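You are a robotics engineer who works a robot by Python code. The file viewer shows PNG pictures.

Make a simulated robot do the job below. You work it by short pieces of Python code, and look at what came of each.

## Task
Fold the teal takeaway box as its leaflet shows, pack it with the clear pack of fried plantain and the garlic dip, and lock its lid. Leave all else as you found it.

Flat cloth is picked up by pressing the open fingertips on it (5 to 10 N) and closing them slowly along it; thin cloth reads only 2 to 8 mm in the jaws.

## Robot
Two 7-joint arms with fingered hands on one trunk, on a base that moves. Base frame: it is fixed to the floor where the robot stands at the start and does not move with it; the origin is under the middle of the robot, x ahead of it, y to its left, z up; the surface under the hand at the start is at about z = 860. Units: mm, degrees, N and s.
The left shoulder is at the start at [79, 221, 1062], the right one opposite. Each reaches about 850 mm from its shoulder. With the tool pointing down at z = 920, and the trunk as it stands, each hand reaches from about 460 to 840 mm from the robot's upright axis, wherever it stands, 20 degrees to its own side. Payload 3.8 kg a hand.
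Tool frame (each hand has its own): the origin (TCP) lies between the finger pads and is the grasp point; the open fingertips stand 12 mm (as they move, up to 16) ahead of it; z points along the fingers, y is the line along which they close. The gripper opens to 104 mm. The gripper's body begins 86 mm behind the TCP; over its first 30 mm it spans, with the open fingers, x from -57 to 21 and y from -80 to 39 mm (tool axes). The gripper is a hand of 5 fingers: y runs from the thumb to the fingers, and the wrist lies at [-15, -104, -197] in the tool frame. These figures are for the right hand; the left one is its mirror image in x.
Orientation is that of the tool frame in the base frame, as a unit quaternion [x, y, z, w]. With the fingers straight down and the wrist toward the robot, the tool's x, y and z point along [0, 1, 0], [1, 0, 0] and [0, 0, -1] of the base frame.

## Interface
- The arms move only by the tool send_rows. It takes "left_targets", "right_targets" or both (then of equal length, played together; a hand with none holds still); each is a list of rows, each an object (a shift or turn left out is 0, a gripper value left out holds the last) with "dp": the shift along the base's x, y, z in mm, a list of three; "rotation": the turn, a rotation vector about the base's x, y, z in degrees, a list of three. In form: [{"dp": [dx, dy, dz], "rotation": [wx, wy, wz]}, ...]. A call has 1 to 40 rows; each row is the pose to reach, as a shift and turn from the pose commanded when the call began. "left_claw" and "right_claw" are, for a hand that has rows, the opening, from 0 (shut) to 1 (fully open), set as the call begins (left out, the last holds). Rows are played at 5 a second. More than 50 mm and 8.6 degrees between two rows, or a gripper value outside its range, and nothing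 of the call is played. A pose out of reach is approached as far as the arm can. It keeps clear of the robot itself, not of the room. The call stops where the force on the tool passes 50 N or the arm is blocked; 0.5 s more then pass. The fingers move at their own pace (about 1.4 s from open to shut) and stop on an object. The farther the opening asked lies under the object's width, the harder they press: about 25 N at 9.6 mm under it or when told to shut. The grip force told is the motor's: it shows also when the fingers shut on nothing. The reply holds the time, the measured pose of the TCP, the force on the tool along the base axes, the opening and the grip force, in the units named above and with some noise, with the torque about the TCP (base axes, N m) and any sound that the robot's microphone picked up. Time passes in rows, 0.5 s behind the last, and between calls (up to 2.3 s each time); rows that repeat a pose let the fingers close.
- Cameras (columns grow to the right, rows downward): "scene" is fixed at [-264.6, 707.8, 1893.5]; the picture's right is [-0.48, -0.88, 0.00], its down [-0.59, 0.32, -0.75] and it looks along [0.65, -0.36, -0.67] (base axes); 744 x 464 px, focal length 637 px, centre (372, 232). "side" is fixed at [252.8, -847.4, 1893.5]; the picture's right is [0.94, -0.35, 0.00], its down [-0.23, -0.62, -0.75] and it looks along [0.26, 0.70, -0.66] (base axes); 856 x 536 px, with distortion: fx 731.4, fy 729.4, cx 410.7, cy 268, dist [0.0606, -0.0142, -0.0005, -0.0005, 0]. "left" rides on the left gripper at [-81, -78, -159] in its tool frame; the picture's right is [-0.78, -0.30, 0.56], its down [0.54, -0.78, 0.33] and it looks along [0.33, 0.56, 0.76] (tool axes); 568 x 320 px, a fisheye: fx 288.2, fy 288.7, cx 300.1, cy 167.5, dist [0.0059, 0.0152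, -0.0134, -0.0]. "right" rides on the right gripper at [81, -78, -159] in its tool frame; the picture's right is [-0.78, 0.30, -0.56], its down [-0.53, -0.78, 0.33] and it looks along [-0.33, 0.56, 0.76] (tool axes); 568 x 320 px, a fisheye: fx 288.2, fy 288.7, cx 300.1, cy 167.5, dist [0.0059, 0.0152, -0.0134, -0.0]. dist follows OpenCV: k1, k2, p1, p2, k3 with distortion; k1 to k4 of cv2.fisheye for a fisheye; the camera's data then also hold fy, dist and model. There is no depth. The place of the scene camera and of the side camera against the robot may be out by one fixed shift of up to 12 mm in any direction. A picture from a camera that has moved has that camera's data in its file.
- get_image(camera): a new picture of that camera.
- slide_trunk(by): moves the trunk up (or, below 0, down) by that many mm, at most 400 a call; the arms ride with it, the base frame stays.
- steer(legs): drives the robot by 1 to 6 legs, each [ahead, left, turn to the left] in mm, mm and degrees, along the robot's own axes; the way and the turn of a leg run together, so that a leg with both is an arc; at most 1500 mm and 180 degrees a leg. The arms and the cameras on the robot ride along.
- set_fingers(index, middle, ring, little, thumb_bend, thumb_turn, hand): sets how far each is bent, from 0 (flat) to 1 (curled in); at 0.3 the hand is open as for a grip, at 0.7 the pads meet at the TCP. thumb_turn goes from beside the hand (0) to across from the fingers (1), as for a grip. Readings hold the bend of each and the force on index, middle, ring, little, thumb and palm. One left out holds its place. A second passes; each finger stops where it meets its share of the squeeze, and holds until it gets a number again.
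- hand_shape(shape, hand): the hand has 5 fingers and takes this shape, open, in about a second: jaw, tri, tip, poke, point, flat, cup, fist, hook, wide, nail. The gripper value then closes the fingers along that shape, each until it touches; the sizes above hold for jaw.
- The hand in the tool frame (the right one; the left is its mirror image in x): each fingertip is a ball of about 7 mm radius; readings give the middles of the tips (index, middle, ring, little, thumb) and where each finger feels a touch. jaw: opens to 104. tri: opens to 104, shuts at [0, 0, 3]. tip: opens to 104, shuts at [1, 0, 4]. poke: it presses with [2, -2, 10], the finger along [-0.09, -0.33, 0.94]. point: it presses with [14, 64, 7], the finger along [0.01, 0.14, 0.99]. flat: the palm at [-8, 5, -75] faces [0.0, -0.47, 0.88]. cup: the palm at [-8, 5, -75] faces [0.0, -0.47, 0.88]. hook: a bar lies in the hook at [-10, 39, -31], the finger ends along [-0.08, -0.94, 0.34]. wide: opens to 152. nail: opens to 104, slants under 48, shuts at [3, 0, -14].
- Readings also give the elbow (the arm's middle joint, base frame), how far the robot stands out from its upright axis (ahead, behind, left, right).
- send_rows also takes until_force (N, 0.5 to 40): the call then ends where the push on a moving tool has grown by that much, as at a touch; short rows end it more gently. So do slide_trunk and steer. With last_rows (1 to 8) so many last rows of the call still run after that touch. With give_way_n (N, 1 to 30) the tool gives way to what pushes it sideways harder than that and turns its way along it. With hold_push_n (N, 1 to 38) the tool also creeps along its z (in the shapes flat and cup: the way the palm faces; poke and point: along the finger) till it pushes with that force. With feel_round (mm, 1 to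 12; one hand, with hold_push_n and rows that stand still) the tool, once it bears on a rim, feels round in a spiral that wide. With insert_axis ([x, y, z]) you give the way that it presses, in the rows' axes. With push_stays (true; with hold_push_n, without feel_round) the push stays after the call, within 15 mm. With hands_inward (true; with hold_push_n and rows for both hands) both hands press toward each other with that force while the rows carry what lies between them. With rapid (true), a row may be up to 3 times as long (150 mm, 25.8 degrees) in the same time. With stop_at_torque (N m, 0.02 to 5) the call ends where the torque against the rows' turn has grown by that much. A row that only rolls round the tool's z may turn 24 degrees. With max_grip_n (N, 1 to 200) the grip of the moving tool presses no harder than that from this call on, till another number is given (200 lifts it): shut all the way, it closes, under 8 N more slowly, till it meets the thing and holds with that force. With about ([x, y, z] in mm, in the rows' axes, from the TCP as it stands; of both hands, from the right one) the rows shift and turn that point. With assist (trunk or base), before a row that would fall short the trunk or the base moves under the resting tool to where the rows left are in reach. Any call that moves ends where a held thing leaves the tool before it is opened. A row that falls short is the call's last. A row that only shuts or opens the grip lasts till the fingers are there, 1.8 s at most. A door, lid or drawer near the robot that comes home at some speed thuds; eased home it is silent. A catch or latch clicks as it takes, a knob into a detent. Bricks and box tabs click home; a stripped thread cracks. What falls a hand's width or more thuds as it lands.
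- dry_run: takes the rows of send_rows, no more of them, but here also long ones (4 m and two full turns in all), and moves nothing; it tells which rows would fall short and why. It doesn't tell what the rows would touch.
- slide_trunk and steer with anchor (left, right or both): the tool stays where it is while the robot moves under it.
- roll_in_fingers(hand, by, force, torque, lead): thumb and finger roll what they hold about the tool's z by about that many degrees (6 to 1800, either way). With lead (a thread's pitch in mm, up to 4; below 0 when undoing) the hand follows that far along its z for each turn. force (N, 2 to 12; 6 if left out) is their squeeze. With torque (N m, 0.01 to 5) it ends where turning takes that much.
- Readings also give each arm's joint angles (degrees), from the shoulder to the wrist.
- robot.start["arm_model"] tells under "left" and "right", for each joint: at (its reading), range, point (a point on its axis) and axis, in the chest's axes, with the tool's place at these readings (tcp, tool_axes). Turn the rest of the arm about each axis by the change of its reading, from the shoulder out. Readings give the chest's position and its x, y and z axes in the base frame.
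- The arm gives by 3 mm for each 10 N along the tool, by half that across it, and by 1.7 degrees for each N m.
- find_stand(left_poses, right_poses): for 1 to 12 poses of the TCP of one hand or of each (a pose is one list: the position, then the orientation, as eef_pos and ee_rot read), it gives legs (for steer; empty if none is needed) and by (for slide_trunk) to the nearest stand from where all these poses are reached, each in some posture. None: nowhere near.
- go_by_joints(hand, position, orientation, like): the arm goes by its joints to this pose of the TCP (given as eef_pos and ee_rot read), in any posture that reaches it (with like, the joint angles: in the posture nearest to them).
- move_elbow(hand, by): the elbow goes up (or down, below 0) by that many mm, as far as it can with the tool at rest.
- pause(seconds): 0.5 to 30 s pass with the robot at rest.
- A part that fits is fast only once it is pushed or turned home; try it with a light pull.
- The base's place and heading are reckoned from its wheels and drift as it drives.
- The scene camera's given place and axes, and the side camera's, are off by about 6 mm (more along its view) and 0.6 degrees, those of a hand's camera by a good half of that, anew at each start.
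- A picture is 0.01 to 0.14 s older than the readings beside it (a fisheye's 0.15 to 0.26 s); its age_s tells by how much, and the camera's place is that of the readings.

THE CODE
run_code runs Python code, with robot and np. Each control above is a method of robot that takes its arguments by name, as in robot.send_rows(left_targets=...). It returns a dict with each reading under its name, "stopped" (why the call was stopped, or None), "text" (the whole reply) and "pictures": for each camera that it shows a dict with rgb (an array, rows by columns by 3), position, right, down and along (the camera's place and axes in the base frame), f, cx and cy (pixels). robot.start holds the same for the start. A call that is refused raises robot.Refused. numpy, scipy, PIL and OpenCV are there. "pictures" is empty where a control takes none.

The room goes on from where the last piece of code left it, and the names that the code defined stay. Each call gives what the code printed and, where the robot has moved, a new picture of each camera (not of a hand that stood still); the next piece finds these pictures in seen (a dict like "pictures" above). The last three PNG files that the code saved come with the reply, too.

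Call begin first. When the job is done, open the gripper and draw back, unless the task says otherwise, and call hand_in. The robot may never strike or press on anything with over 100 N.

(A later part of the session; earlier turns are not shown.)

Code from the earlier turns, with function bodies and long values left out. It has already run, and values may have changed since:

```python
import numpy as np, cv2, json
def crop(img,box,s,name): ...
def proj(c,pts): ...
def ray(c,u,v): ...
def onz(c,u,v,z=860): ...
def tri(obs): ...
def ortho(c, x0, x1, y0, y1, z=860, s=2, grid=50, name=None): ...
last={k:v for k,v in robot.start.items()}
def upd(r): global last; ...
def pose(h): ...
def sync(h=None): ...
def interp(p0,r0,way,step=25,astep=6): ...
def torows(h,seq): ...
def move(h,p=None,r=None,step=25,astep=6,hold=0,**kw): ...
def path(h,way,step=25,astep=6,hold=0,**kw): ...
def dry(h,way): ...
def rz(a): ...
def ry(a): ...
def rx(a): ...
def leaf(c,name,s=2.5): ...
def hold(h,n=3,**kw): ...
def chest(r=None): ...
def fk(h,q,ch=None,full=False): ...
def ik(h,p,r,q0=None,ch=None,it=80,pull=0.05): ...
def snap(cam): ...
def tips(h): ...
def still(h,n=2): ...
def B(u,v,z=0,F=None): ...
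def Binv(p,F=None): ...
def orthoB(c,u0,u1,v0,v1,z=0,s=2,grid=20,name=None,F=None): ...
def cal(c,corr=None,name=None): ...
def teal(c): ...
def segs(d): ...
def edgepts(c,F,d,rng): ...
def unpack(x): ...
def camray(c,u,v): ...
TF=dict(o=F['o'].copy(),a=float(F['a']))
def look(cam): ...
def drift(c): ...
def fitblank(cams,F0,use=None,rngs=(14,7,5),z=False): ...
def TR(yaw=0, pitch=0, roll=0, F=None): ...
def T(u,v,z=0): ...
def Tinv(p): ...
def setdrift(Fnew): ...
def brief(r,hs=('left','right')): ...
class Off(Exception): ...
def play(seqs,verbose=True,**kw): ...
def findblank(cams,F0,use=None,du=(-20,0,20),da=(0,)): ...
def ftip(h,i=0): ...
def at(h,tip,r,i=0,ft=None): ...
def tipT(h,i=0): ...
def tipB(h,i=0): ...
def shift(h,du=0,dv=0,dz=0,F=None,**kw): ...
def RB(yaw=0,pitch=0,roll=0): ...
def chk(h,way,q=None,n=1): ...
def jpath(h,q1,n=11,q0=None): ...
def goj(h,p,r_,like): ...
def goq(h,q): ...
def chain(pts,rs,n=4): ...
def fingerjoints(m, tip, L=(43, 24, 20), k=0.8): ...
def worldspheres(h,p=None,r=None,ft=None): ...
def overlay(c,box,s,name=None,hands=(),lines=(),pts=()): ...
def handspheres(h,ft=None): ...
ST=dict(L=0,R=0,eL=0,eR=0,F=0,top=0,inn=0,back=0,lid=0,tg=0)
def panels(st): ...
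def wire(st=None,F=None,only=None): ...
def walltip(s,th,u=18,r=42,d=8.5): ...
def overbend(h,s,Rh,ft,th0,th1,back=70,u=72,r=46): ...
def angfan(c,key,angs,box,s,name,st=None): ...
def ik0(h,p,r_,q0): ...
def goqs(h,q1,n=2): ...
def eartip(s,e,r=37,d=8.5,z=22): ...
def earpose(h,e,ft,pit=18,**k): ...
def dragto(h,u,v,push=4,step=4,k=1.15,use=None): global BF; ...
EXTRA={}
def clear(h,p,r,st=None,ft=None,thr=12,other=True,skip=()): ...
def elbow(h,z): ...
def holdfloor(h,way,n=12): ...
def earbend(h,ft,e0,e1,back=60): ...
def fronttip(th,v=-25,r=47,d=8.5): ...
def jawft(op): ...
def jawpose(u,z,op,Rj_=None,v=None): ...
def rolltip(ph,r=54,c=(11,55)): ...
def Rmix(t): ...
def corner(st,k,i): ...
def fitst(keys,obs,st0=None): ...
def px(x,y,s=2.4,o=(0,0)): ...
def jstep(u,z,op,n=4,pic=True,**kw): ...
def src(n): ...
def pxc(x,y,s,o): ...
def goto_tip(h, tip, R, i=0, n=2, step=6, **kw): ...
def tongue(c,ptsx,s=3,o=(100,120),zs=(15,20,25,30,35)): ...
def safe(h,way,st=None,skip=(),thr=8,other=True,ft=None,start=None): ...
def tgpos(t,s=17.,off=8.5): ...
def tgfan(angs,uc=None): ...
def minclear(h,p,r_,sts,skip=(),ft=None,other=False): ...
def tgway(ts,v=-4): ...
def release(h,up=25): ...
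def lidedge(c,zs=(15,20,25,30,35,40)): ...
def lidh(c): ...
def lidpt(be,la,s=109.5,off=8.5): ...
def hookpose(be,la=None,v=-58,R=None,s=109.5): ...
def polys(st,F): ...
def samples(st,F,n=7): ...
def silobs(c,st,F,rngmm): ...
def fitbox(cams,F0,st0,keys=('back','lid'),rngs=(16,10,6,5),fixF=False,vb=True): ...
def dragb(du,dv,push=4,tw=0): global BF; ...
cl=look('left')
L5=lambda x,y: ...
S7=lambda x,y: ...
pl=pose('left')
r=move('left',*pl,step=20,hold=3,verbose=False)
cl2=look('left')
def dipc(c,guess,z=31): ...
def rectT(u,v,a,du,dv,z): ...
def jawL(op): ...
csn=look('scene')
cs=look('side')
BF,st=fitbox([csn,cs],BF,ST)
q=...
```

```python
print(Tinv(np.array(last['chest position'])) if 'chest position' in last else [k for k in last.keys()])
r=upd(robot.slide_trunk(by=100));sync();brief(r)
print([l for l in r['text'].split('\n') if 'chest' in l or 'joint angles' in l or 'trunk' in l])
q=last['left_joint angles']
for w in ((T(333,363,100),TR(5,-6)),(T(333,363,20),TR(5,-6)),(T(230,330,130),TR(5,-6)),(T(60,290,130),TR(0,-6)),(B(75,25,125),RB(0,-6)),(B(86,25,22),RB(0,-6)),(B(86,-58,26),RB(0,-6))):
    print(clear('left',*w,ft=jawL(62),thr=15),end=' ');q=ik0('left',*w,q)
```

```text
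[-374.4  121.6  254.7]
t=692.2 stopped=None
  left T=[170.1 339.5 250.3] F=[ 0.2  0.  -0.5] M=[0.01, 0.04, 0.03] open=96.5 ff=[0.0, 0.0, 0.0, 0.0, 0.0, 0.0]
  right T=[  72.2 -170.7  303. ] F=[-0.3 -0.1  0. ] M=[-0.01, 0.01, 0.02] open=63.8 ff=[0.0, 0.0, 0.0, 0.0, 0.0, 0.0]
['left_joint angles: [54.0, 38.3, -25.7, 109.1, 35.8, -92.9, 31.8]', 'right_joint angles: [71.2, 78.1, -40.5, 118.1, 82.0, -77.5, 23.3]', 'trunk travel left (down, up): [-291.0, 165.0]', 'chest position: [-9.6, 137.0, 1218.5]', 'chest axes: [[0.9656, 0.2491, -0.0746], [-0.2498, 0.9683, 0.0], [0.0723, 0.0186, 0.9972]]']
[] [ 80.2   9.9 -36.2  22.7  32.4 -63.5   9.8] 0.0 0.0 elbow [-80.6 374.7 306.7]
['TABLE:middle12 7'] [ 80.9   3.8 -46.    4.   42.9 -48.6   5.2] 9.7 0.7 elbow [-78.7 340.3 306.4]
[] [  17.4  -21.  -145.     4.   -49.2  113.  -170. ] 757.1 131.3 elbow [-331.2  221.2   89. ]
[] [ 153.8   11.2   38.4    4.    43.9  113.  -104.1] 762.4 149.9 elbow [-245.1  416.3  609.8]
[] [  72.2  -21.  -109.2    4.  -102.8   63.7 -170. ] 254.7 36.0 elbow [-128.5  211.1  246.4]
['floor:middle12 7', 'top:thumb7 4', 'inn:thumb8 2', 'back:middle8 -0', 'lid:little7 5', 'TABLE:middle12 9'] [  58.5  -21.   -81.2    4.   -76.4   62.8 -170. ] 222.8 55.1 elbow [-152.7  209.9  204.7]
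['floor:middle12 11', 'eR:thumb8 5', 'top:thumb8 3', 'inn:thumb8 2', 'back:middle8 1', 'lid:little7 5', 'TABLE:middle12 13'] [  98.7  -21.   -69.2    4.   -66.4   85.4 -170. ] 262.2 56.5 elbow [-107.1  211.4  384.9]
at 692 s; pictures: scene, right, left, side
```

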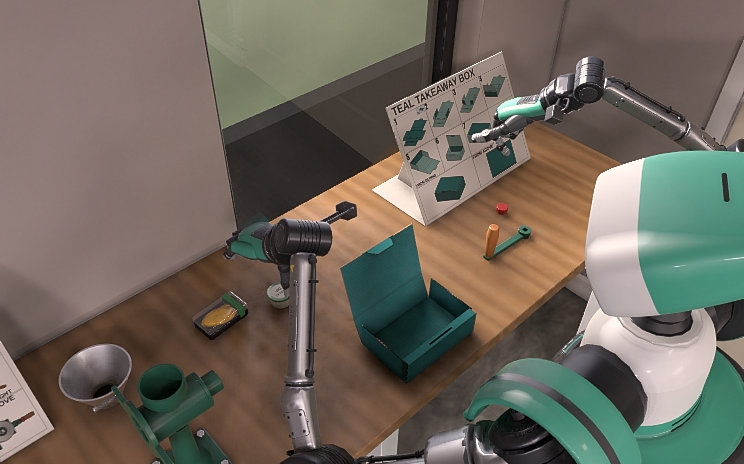

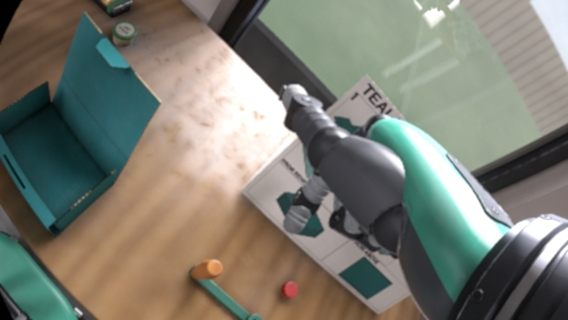

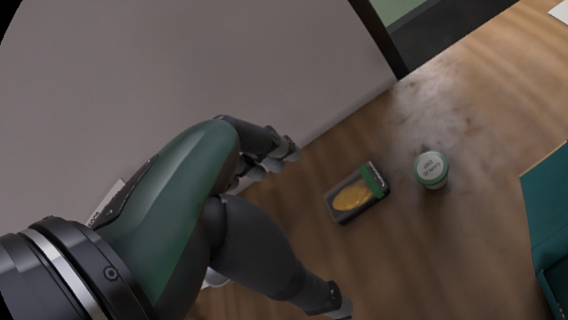

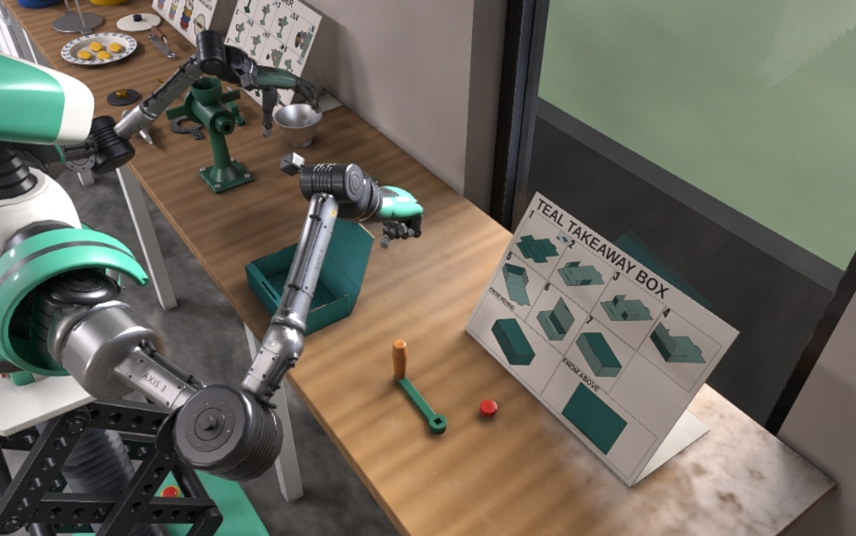

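```python
r=upd(robot.slide_trunk(by=-60));sync();brief(r)
print([l for l in r['text'].split('\n') if 'chest' in l or 'joint angles' in l or 'trunk' in l])
q=last['left_joint angles']
W=[(T(333,363,100),TR(5,-5)),(T(333,363,20),TR(5,-5)),(T(333,363,100),TR(5,-5)),(T(230,340,125),TR(5,-5)),(T(40,290,125),TR(0,-5)),(B(72,25,125),RB(0,-5)),(B(86,25,22),RB(0,-5)),(B(86,-58,26),RB(0,-5))]
for w in W:
    print(clear('left',*w,ft=jawL(62),thr=15),end=' ');q=ik0('left',*w,q)
print(dry('left',W))
```

```text
t=695.5 stopped=None
  left T=[169.7 339.7 190.4] F=[-0.7 -0.2 -0.6] M=[0.0, -0.02, -0.01] open=96.5 ff=[0.1, 0.0, 0.1, 0.0, 0.0, 0.0]
  right T=[  69.2 -168.4  246.3] F=[-0.1  0.3  0.7] M=[0.01, -0.04, -0.01] open=63.8 ff=[0.1, 0.0, 0.0, 0.1, 0.0, 0.0]
['left_joint angles: [53.1, 33.7, -19.1, 113.1, 31.7, -98.1, 28.3]', 'right_joint angles: [56.5, 75.0, -18.6, 121.2, 80.0, -83.4, 23.3]', 'trunk travel left (down, up): [-231.0, 225.0]', 'chest position: [6.6, 142.7, 1159.1]', 'chest axes: [[0.9597, 0.2475, -0.1332], [-0.2498, 0.9683, 0.0], [0.129, 0.0332, 0.9911]]']
[] [ 78.9  14.9 -30.   43.9  27.5 -77.3  13.7] 0.0 0.0 elbow [-72.4 403.9 224.8]
['TABLE:middle12 8'] [ 72.5  14.3 -30.7  41.5  26.6 -68.7  14. ] 0.0 0.0 elbow [-81.2 401.  193.6]
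[] [ 78.9  14.9 -30.   43.9  27.4 -77.3  13.7] 0.0 0.0 elbow [-72.4 403.9 224.8]
[] [ 62.3  25.4 -26.8  85.8  29.6 -97.1  26.1] 0.0 0.0 elbow [-116.4  456.6  158.2]
[] [  44.1   37.5  -24.5  131.7   39.5 -113.    45. ] 0.0 0.0 elbow [-187.9  511.4  116.1]
[] [  69.8   21.4  -58.3  120.    40.5 -113.    70.5] 0.0 0.0 elbow [-95.7 426.3 174.9]
['floor:middle12 8', 'top:thumb7 3', 'inn:thumb8 1', 'back:middle8 0', 'lid:little7 5', 'TABLE:middle12 10'] [ 61.2  25.6 -66.8 116.5  30.4 -99.5  70.8] 0.0 0.0 elbow [-123.3  444.7  138.2]
['floor:middle12 12', 'eR:thumb8 5', 'top:thumb8 3', 'inn:thumb8 1', 'back:middle8 2', 'lid:little8 6', 'TABLE:middle12 14'] [  64.5   10.   -70.5  104.7   27.5 -102.    74. ] 0.0 0.0 elbow [-101.3  366.7  140.7]
every row is in reach
left fingertips at the last pose, as now bent (base frame): [[507.0, 179.0, 879.0], [504.0, 196.0, 878.0], [500.0, 211.0, 882.0], [493.0, 225.0, 899.0], [391.0, 156.0, 890.0]]
{'stopped': None, 'text': 'every row is in reach\nleft fingertips at the last pose, as now bent (base frame): [[507.0, 179.0, 879.0], [504.0, 196.0, 878.0], [500.0, 211.0, 882.0], [493.0, 225.0, 899.0], [391.0, 156.0, 890.0]]', 'every row is in reach': '', 'left fingertips at the last pose, as now bent (base frame)': [[507.0, 179.0, 879.0], [504.0, 196.0, 878.0], [500.0, 211.0, 882.0], [493.0, 225.0, 899.0], [391.0, 156.0, 890.0]], 'pictures': {}}
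at 697 s; pictures: scene, right, left, side
```

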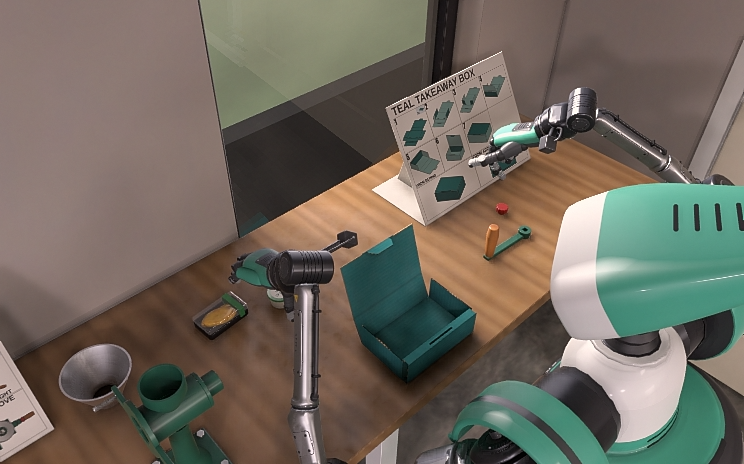

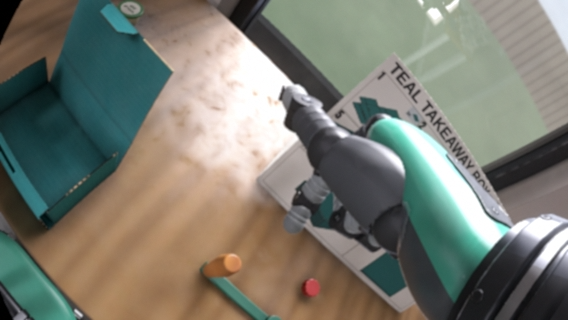

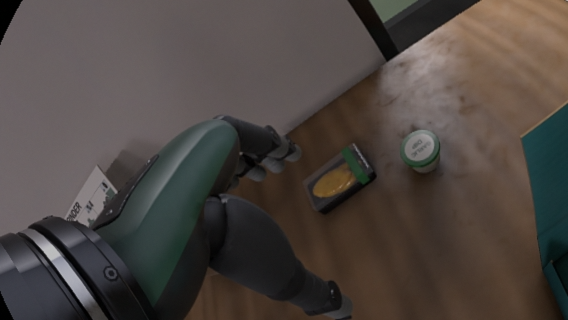

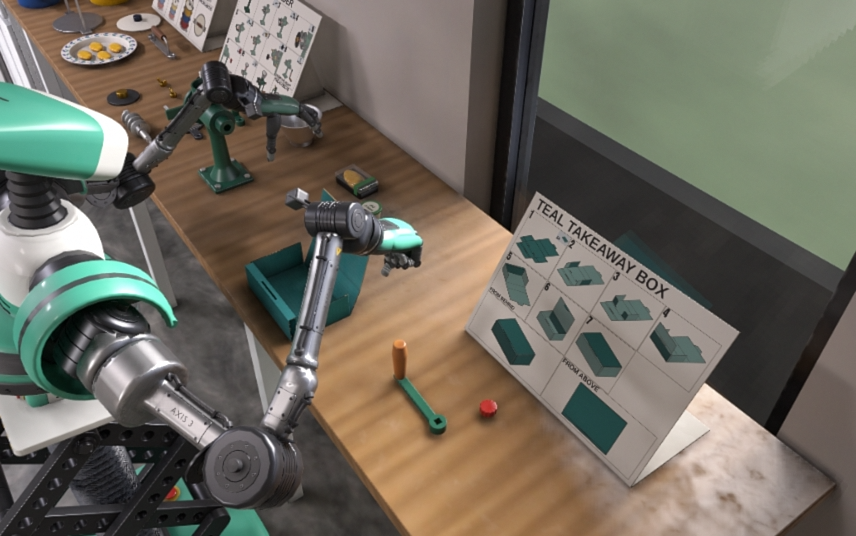

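```python
print(Tinv(tri([(csn,220,381),(cs,226,126)])[0]))
way=[(T(250,355,140),TR(5,0)),(T(333,363,75),TR(5,-5))]
print(safe('left',way,thr=25))
r=path('left',way,step=20,hold=3,left_claw=86/104);sync('left')
print(Tinv(np.array(last['left_elbow'])),Tinv(tips('left')))
upd(robot.pause(seconds=0.5))
cl3=look('left');overlay(cl3,(200,90,440,300),4,'a.png',lines=[rectT(333,365,5,56,98,28),rectT(333,365,5,54,96,-2)],pts=[T(291,241.7,31)]);
```

```text
[ 85.3 501.9 181.2]
{}
t=702.0 stopped=None
  left T=[334.  364.2  74.4] F=[-0.5  0.8  0.7] M=[0.01, 0.0, 0.01] open=85.4 ff=[0.0, 0.1, 0.0, 0.1, 0.1, 0.1]
  >left_mean force: [0.08, 0.03, -0.35]
  >right_mean force: [0.14, 0.27, -0.21]
[-74.  407.8 212.9] [[384.1 362.5  65.8]
 [381.9 379.7  65.8]
 [382.1 395.6  69.3]
 [382.1 411.4  85.6]
 [283.5 358.9  75.8]]
at 703 s; pictures: scene, left, side, a.png
```

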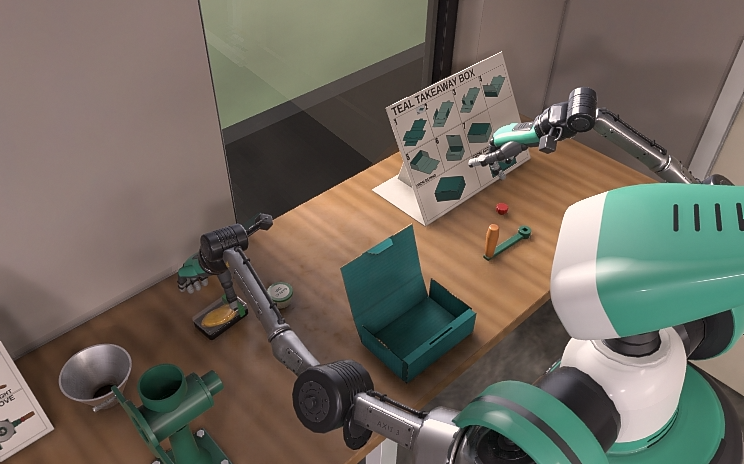

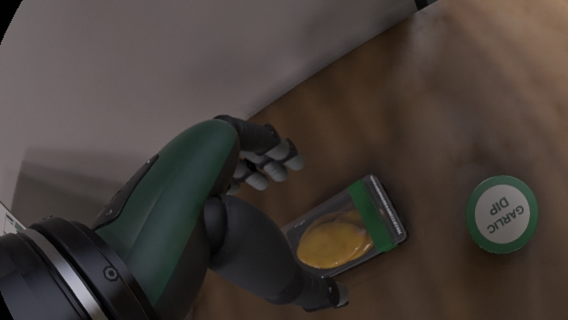

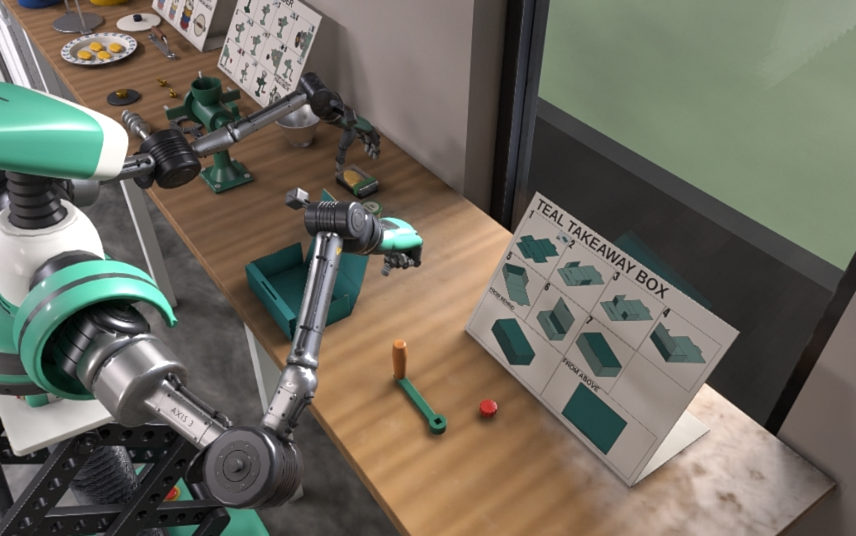

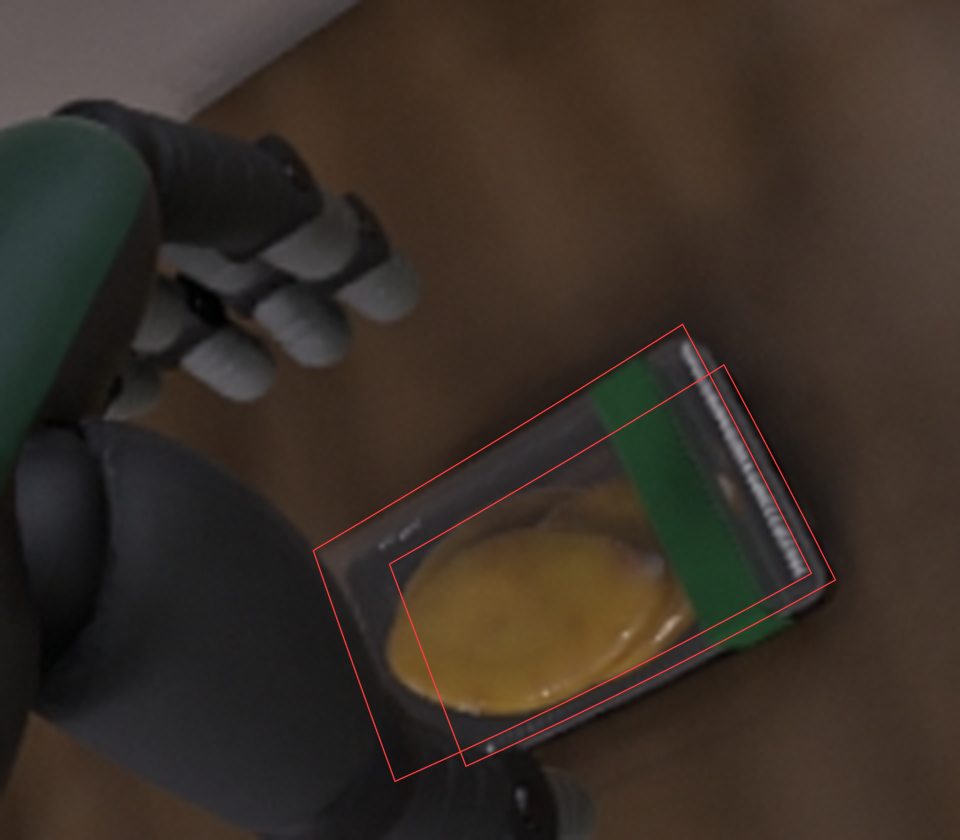

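```python
r=move('left',T(331.5,360,20),TR(5,-5),step=8,hold=2,until_force=4);print(Tinv(tips('left')))
assert not r['stopped']
r=hold('left',10,left_claw=40/104,max_grip_n=8);print(Tinv(tips('left')),r['left_grip_force'])
r=shift('left',dz=25,step=5,hold=4);print(r['left_grip_force'])
overlay(look('left'),(200,90,440,320),4,'a.png');
```

```text
t=705.2 stopped=None
  left T=[331.8 359.2  21.5] F=[-0.5 -1.1 -0.3] M=[0.01, -0.02, -0.01] open=85.4 ff=[0.0, 0.1, 0.1, 0.1, 0.1, 0.0]
  >left_mean force: [0.23, 0.11, 0.32]
  >right_mean force: [-0.28, 0.31, 0.19]
[[381.9 357.1  12.9]
 [379.9 374.3  13.1]
 [380.2 390.1  16.6]
 [380.3 405.9  32.9]
 [281.3 354.4  22.8]]
t=708.2 stopped=None
  left T=[331.8 359.4  21.5] F=[ 0.3  0.  -0.3] M=[0.01, 0.0, -0.02] open=52.8 ff=[5.3, 1.2, 1.1, 0.7, 8.3, 0.1]
  >left_mean force: [0.11, -0.12, -0.14]
  >left_touch: [[-5.9, 28.6, 4.3], [10.5, 27.7, 4.1], [27.8, 27.6, 0.9], [42.0, 26.2, -11.8], [-0.9, -31.5, 2.9]]
  >right_mean force: [-0.13, -0.05, -0.03]
[[364.6 356.4  14.8]
 [363.1 372.1  14.2]
 [361.7 390.5  17.8]
 [360.8 404.9  31.2]
 [295.9 355.6  22. ]] 8.3
t=710.1 stopped=None
  left T=[331.4 358.9  44.7] F=[-0.6  0.1 -1.7] M=[0.01, 0.0, 0.01] open=52.8 ff=[4.8, 1.2, 1.3, 1.0, 8.4, 0.1]
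  >left_mean force: [0.21, 0.05, -0.78]
  >left_touch: [[-5.9, 27.5, 3.9], [11.7, 28.0, 3.9], [27.0, 27.0, 0.1], [42.4, 26.0, -12.3], [0.2, -31.2, 2.5]]
  >right_mean force: [-0.07, 0.23, -0.11]
8.1
at 710 s; pictures: scene, left, side, a.png
```

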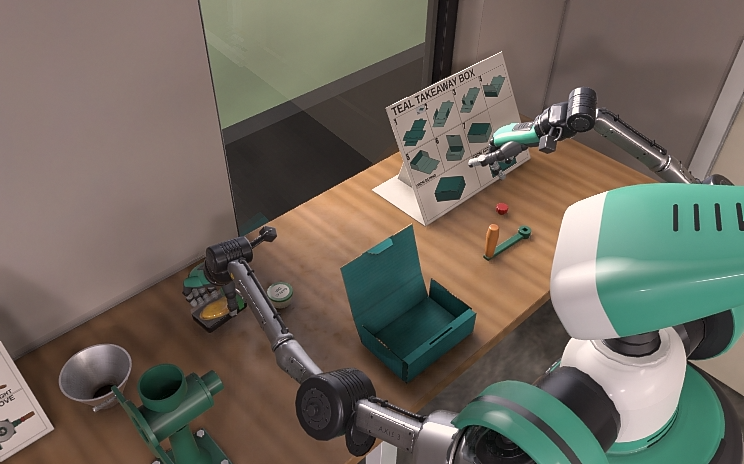

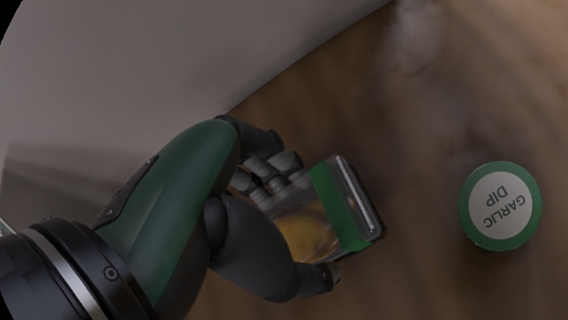

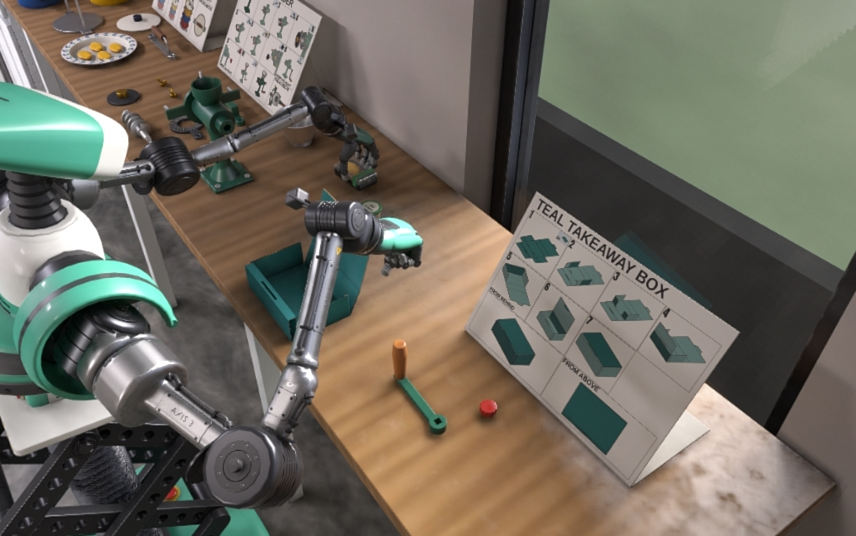

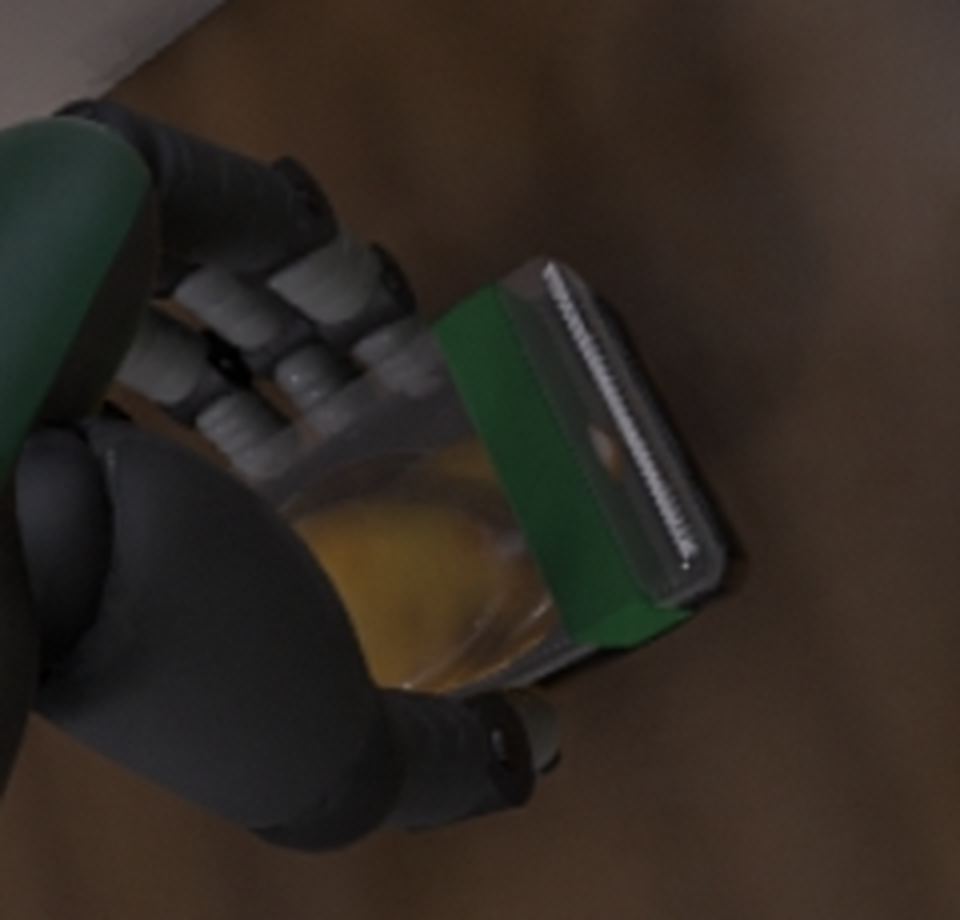

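```python
Rp=RB(0,-5)
way=[(T(331,360,100),TR(5,-5)),(T(200,335,102),TR(3,-5)),(T(40,300,100),TR(0,-5)),(B(76,22,98),Rp)]
s=safe('left',way,thr=25);print(s);assert all(v[0]>5 for v in s.values())
r=path('left',way,step=16,hold=3);sync('left');print(Binv(pose('left')[0]),r['left_joint angles'])
print(safe('left',[(B(84,22,62),Rp),(B(85,22,22),Rp)],thr=15))
overlay(look('left'),(100,0,568,320),2.5,'a.png',lines=wire(only=['floor','top']));
```

```text
{}
t=718.0 stopped=None
  left T=[ 34.4 117.8  97.7] F=[-0.2  0.8 -0.6] M=[-0.01, -0.02, 0.02] open=52.7 ff=[4.9, 1.1, 0.7, 0.6, 7.6, 0.1]
  >left_mean force: [0.02, -0.17, -0.88]
  >left_touch: [[-6.6, 28.6, 5.6], [10.9, 28.8, 4.1], [27.6, 27.5, 0.2], [42.0, 26.4, -11.1], [-1.0, -30.4, 3.2]]
  >right_mean force: [0.21, -0.09, 0.13]
[74.4 20.5 97.7] [72.8, 24.6, -65.7, 119.7, 42.1, -106.5, 74.9]
{'top': (4.0, 'thumb8', '6/9'), 'inn': (4.0, 'thumb8', '6/9'), 'back': (5.0, 'middle8', '8/9'), 'lid': (10.0, 'ring4', '8/9'), 'floor': (8.0, 'middle12', '8/9'), 'TABLE': (10.0, 'middle12', '8/9')}
at 718 s; pictures: scene, left, side, a.png
```

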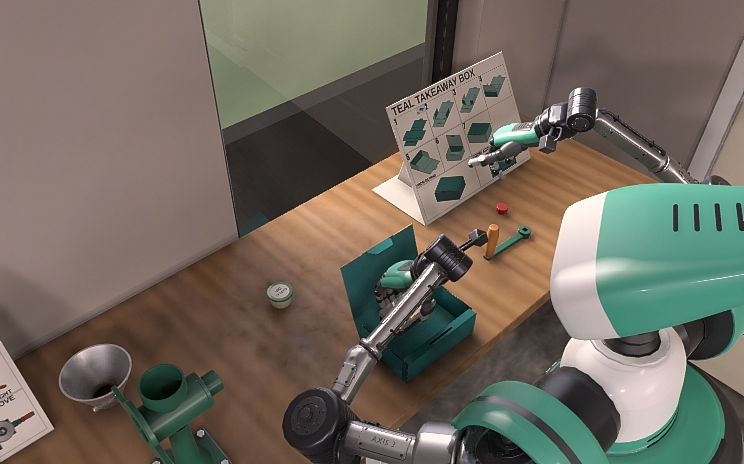

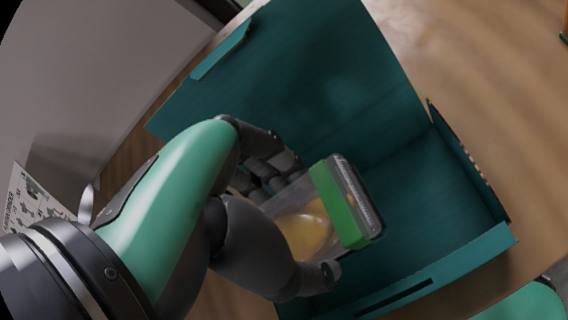

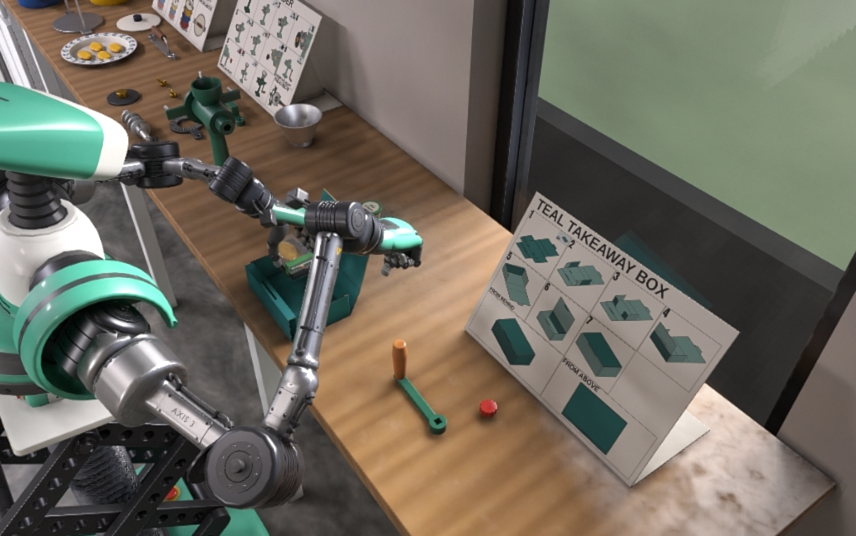

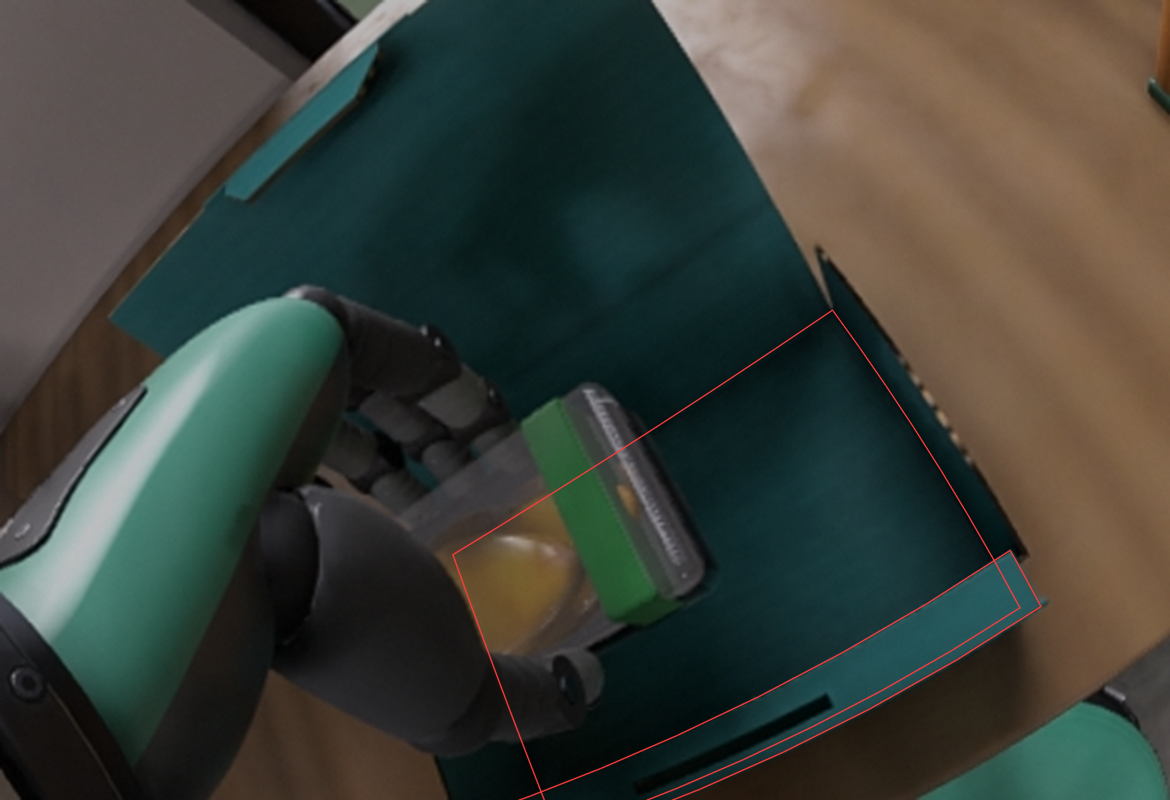

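```python
r=path('left',[(B(85,23,65),Rp),(B(86,23,30),Rp)],step=6,hold=2,until_force=3);print(Binv(pose('left')[0]))
assert not r['stopped']
r=move('left',B(86,23,20),Rp,step=1.5,until_force=1.5);print(Binv(pose('left')[0]))
r=upd(robot.pause(seconds=0.8));brief(r,('left',))
overlay(look('left'),(100,0,568,320),2.5,'a.png');
```

```text
t=721.3 stopped=None
  left T=[ 47.  121.3  29.6] F=[-0.8  0.1 -0.9] M=[-0.01, 0.0, 0.02] open=52.7 ff=[5.2, 1.1, 0.7, 0.4, 7.5, 0.0]
  >left_mean force: [-0.37, -0.09, -1.28]
  >left_touch: [[-6.3, 27.7, 5.0], [11.1, 27.9, 3.2], [26.9, 26.8, 0.4], [42.1, 25.3, -10.8], [-1.0, -29.5, 2.6]]
  >right_mean force: [-0.3, 0.08, 0.26]
[86.9 24.2 29.6]
t=723.4 stopped=stopped in row 7 (left hand): the force on the tool changed by as much as was asked; the commanded pose now lies on the row's line, as far along as the tool got
  left T=[ 48.6 120.3  22.6] F=[-0.   1.1 -0.9] M=[0.02, -0.02, -0.05] open=52.0 ff=[5.3, 1.5, 0.7, 0.4, 7.8, 0.1]
  >left_touch: [[-6.2, 28.2, 4.8], [11.6, 27.7, 4.2], [26.8, 26.9, 0.1], [41.8, 26.8, -11.8], [0.1, -29.6, 2.4]]
  >stopped in row 7 (left hand): the force on the tool changed by as much as was asked; the commanded pose now lies on the row's line, as far along as the tool got
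[88.5 23.2 22.6]
t=724.2 stopped=None
  left T=[ 48.6 120.2  22.6] F=[ 0.2  0.9 -0.3] M=[0.02, 0.02, 0.0] open=52.0 ff=[5.4, 1.5, 0.7, 0.5, 7.8, 0.1]
  >left_mean force: [-0.23, 0.02, -1.01]
  >left_touch: [[-6.1, 28.3, 5.0], [10.5, 28.0, 4.8], [26.9, 26.4, 0.1], [42.4, 25.4, -12.3], [-0.9, -29.9, 1.2]]
  >right_mean force: [0.05, 0.09, 0.11]
at 724 s; pictures: scene, left, side, a.png
```

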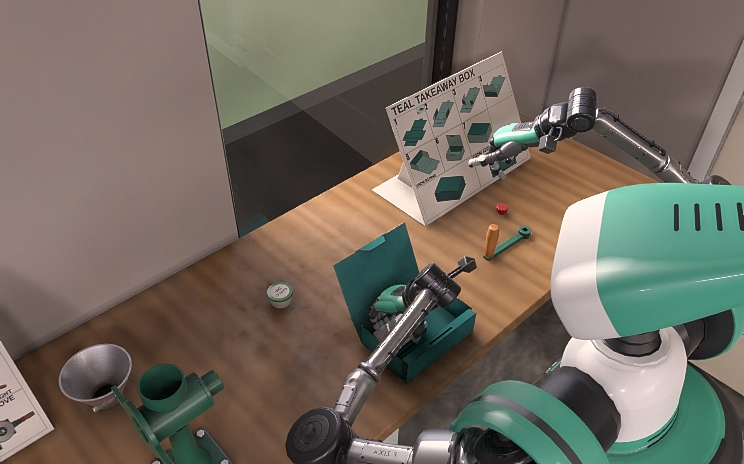

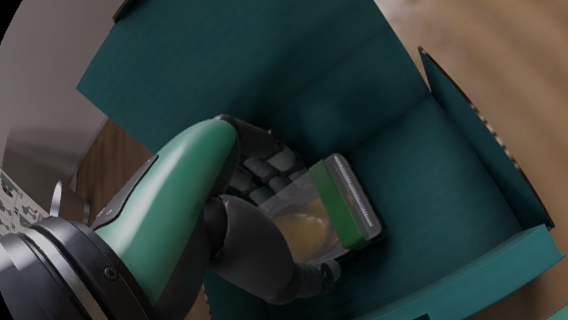

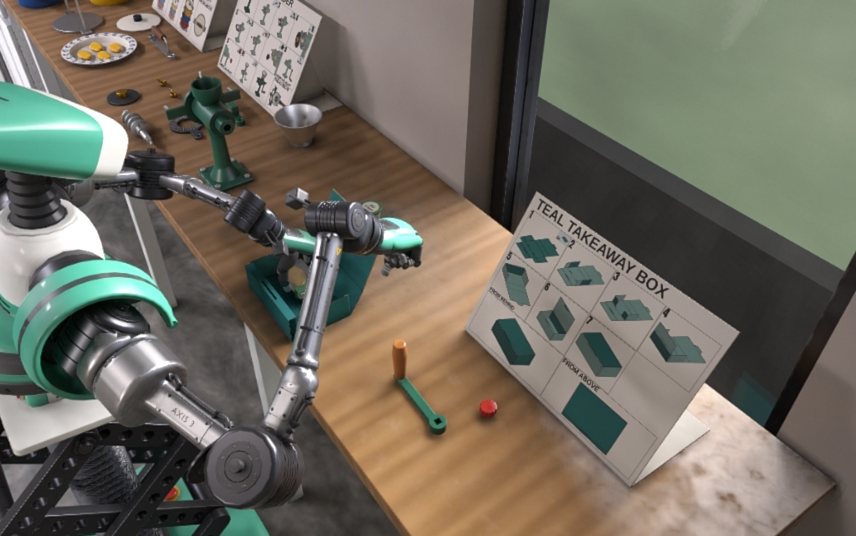

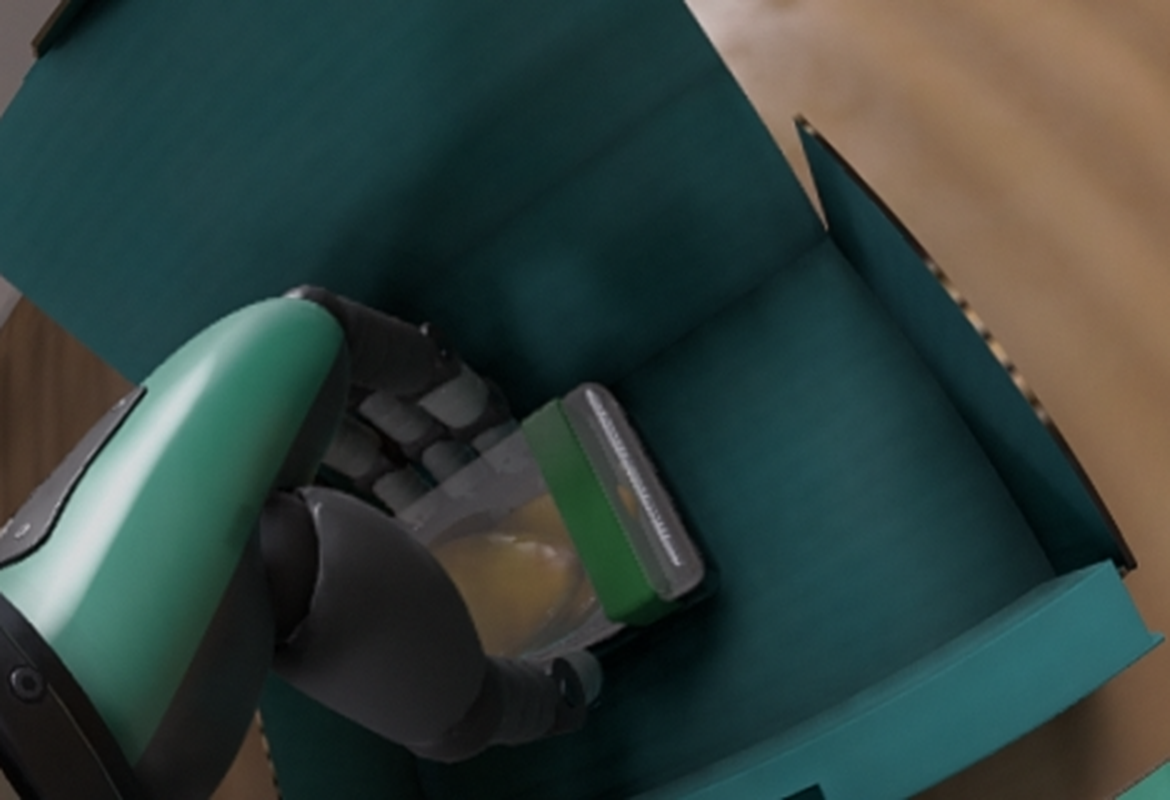

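```python
r=shift('left',du=-3,dz=-1.5,F=BF,step=1,hold=4);print(Binv(pose('left')[0]))
```

```text
t=725.8 stopped=None
  left T=[ 45.1 120.   21. ] F=[ 1.4 -0.2  3.3] M=[0.02, -0.13, -0.04] open=52.2 ff=[5.7, 1.8, 0.7, 0.6, 7.6, 0.0]
  >left_mean force: [1.08, 0.44, 2.1]
  >left_touch: [[-5.7, 27.9, 3.8], [11.7, 27.8, 4.3], [26.6, 27.0, 1.0], [42.0, 26.4, -12.2], [-0.3, -29.9, 2.0]]
  >right_mean force: [0.04, 0.04, -0.36]
[85.1 22.9 21. ]
at 726 s; pictures: scene, left, side
```

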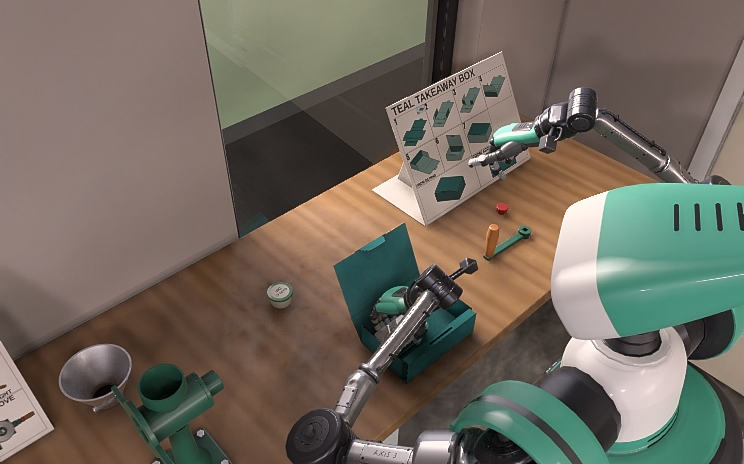

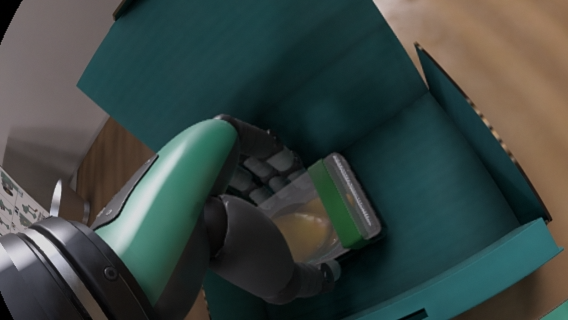

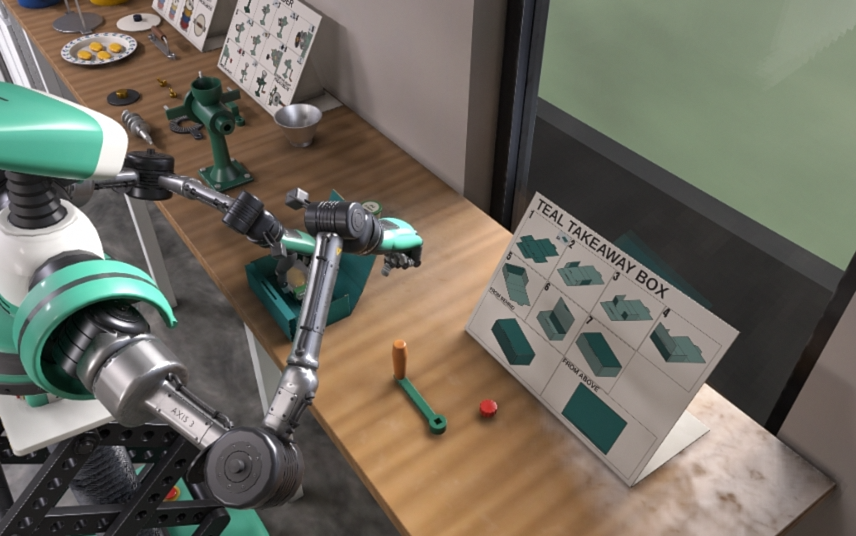

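```python
r=hold('left',7,left_claw=64/104);print(Binv(tips('left')))
r=shift('left',dz=22,step=3,hold=1)
r=shift('left',du=-6,dz=58,F=BF,step=10,hold=2);sync('left')
BF,st=fitbox([look('scene'),look('side')],BF,ST);ST.update(st)
overlay(look('left'),(100,0,568,320),2.5,'a.png',lines=wire(only=['floor','top']));
```

```text
t=728.2 stopped=None
  left T=[ 45.5 119.4  21.1] F=[0.1 0.4 0.3] M=[0.04, 0.0, 0.02] open=65.8 ff=[0.0, 0.5, 0.0, 0.0, 0.0, 0.1]
  >left_mean force: [0.04, -0.27, 0.63]
  >left_touch: [-, [11.4, 58.5, -4.9], -, -, -]
  >right_mean force: [0.04, 0.2, -0.16]
[[124.4  16.4  14. ]
 [125.4  32.6  13.1]
 [125.   49.3  17.5]
 [124.3  63.9  29.8]
 [ 43.4  21.8  21.7]]
t=730.4 stopped=None
  left T=[ 45.2 121.6  43.1] F=[ 0.4  0.3 -0.1] M=[0.02, -0.03, -0.01] open=64.8 ff=[0.0, 0.0, 0.0, 0.0, 0.1, 0.1]
t=732.1 stopped=None
  left T=[ 39.3 120.6 100.9] F=[-0.6  0.2  0.1] M=[0.01, -0.04, -0.01] open=64.8 ff=[0.0, 0.0, 0.0, 0.0, 0.1, 0.0]
  >left_mean force: [-0.29, -0.13, 0.11]
  >right_mean force: [0.18, 0.15, 0.24]
box T [-39.5  99.2] -1.23 {'back': 59.2, 'lid': 4.7} [(73, 0.97), (62, 0.73)]
at 732 s; pictures: scene, left, side, a.png
```

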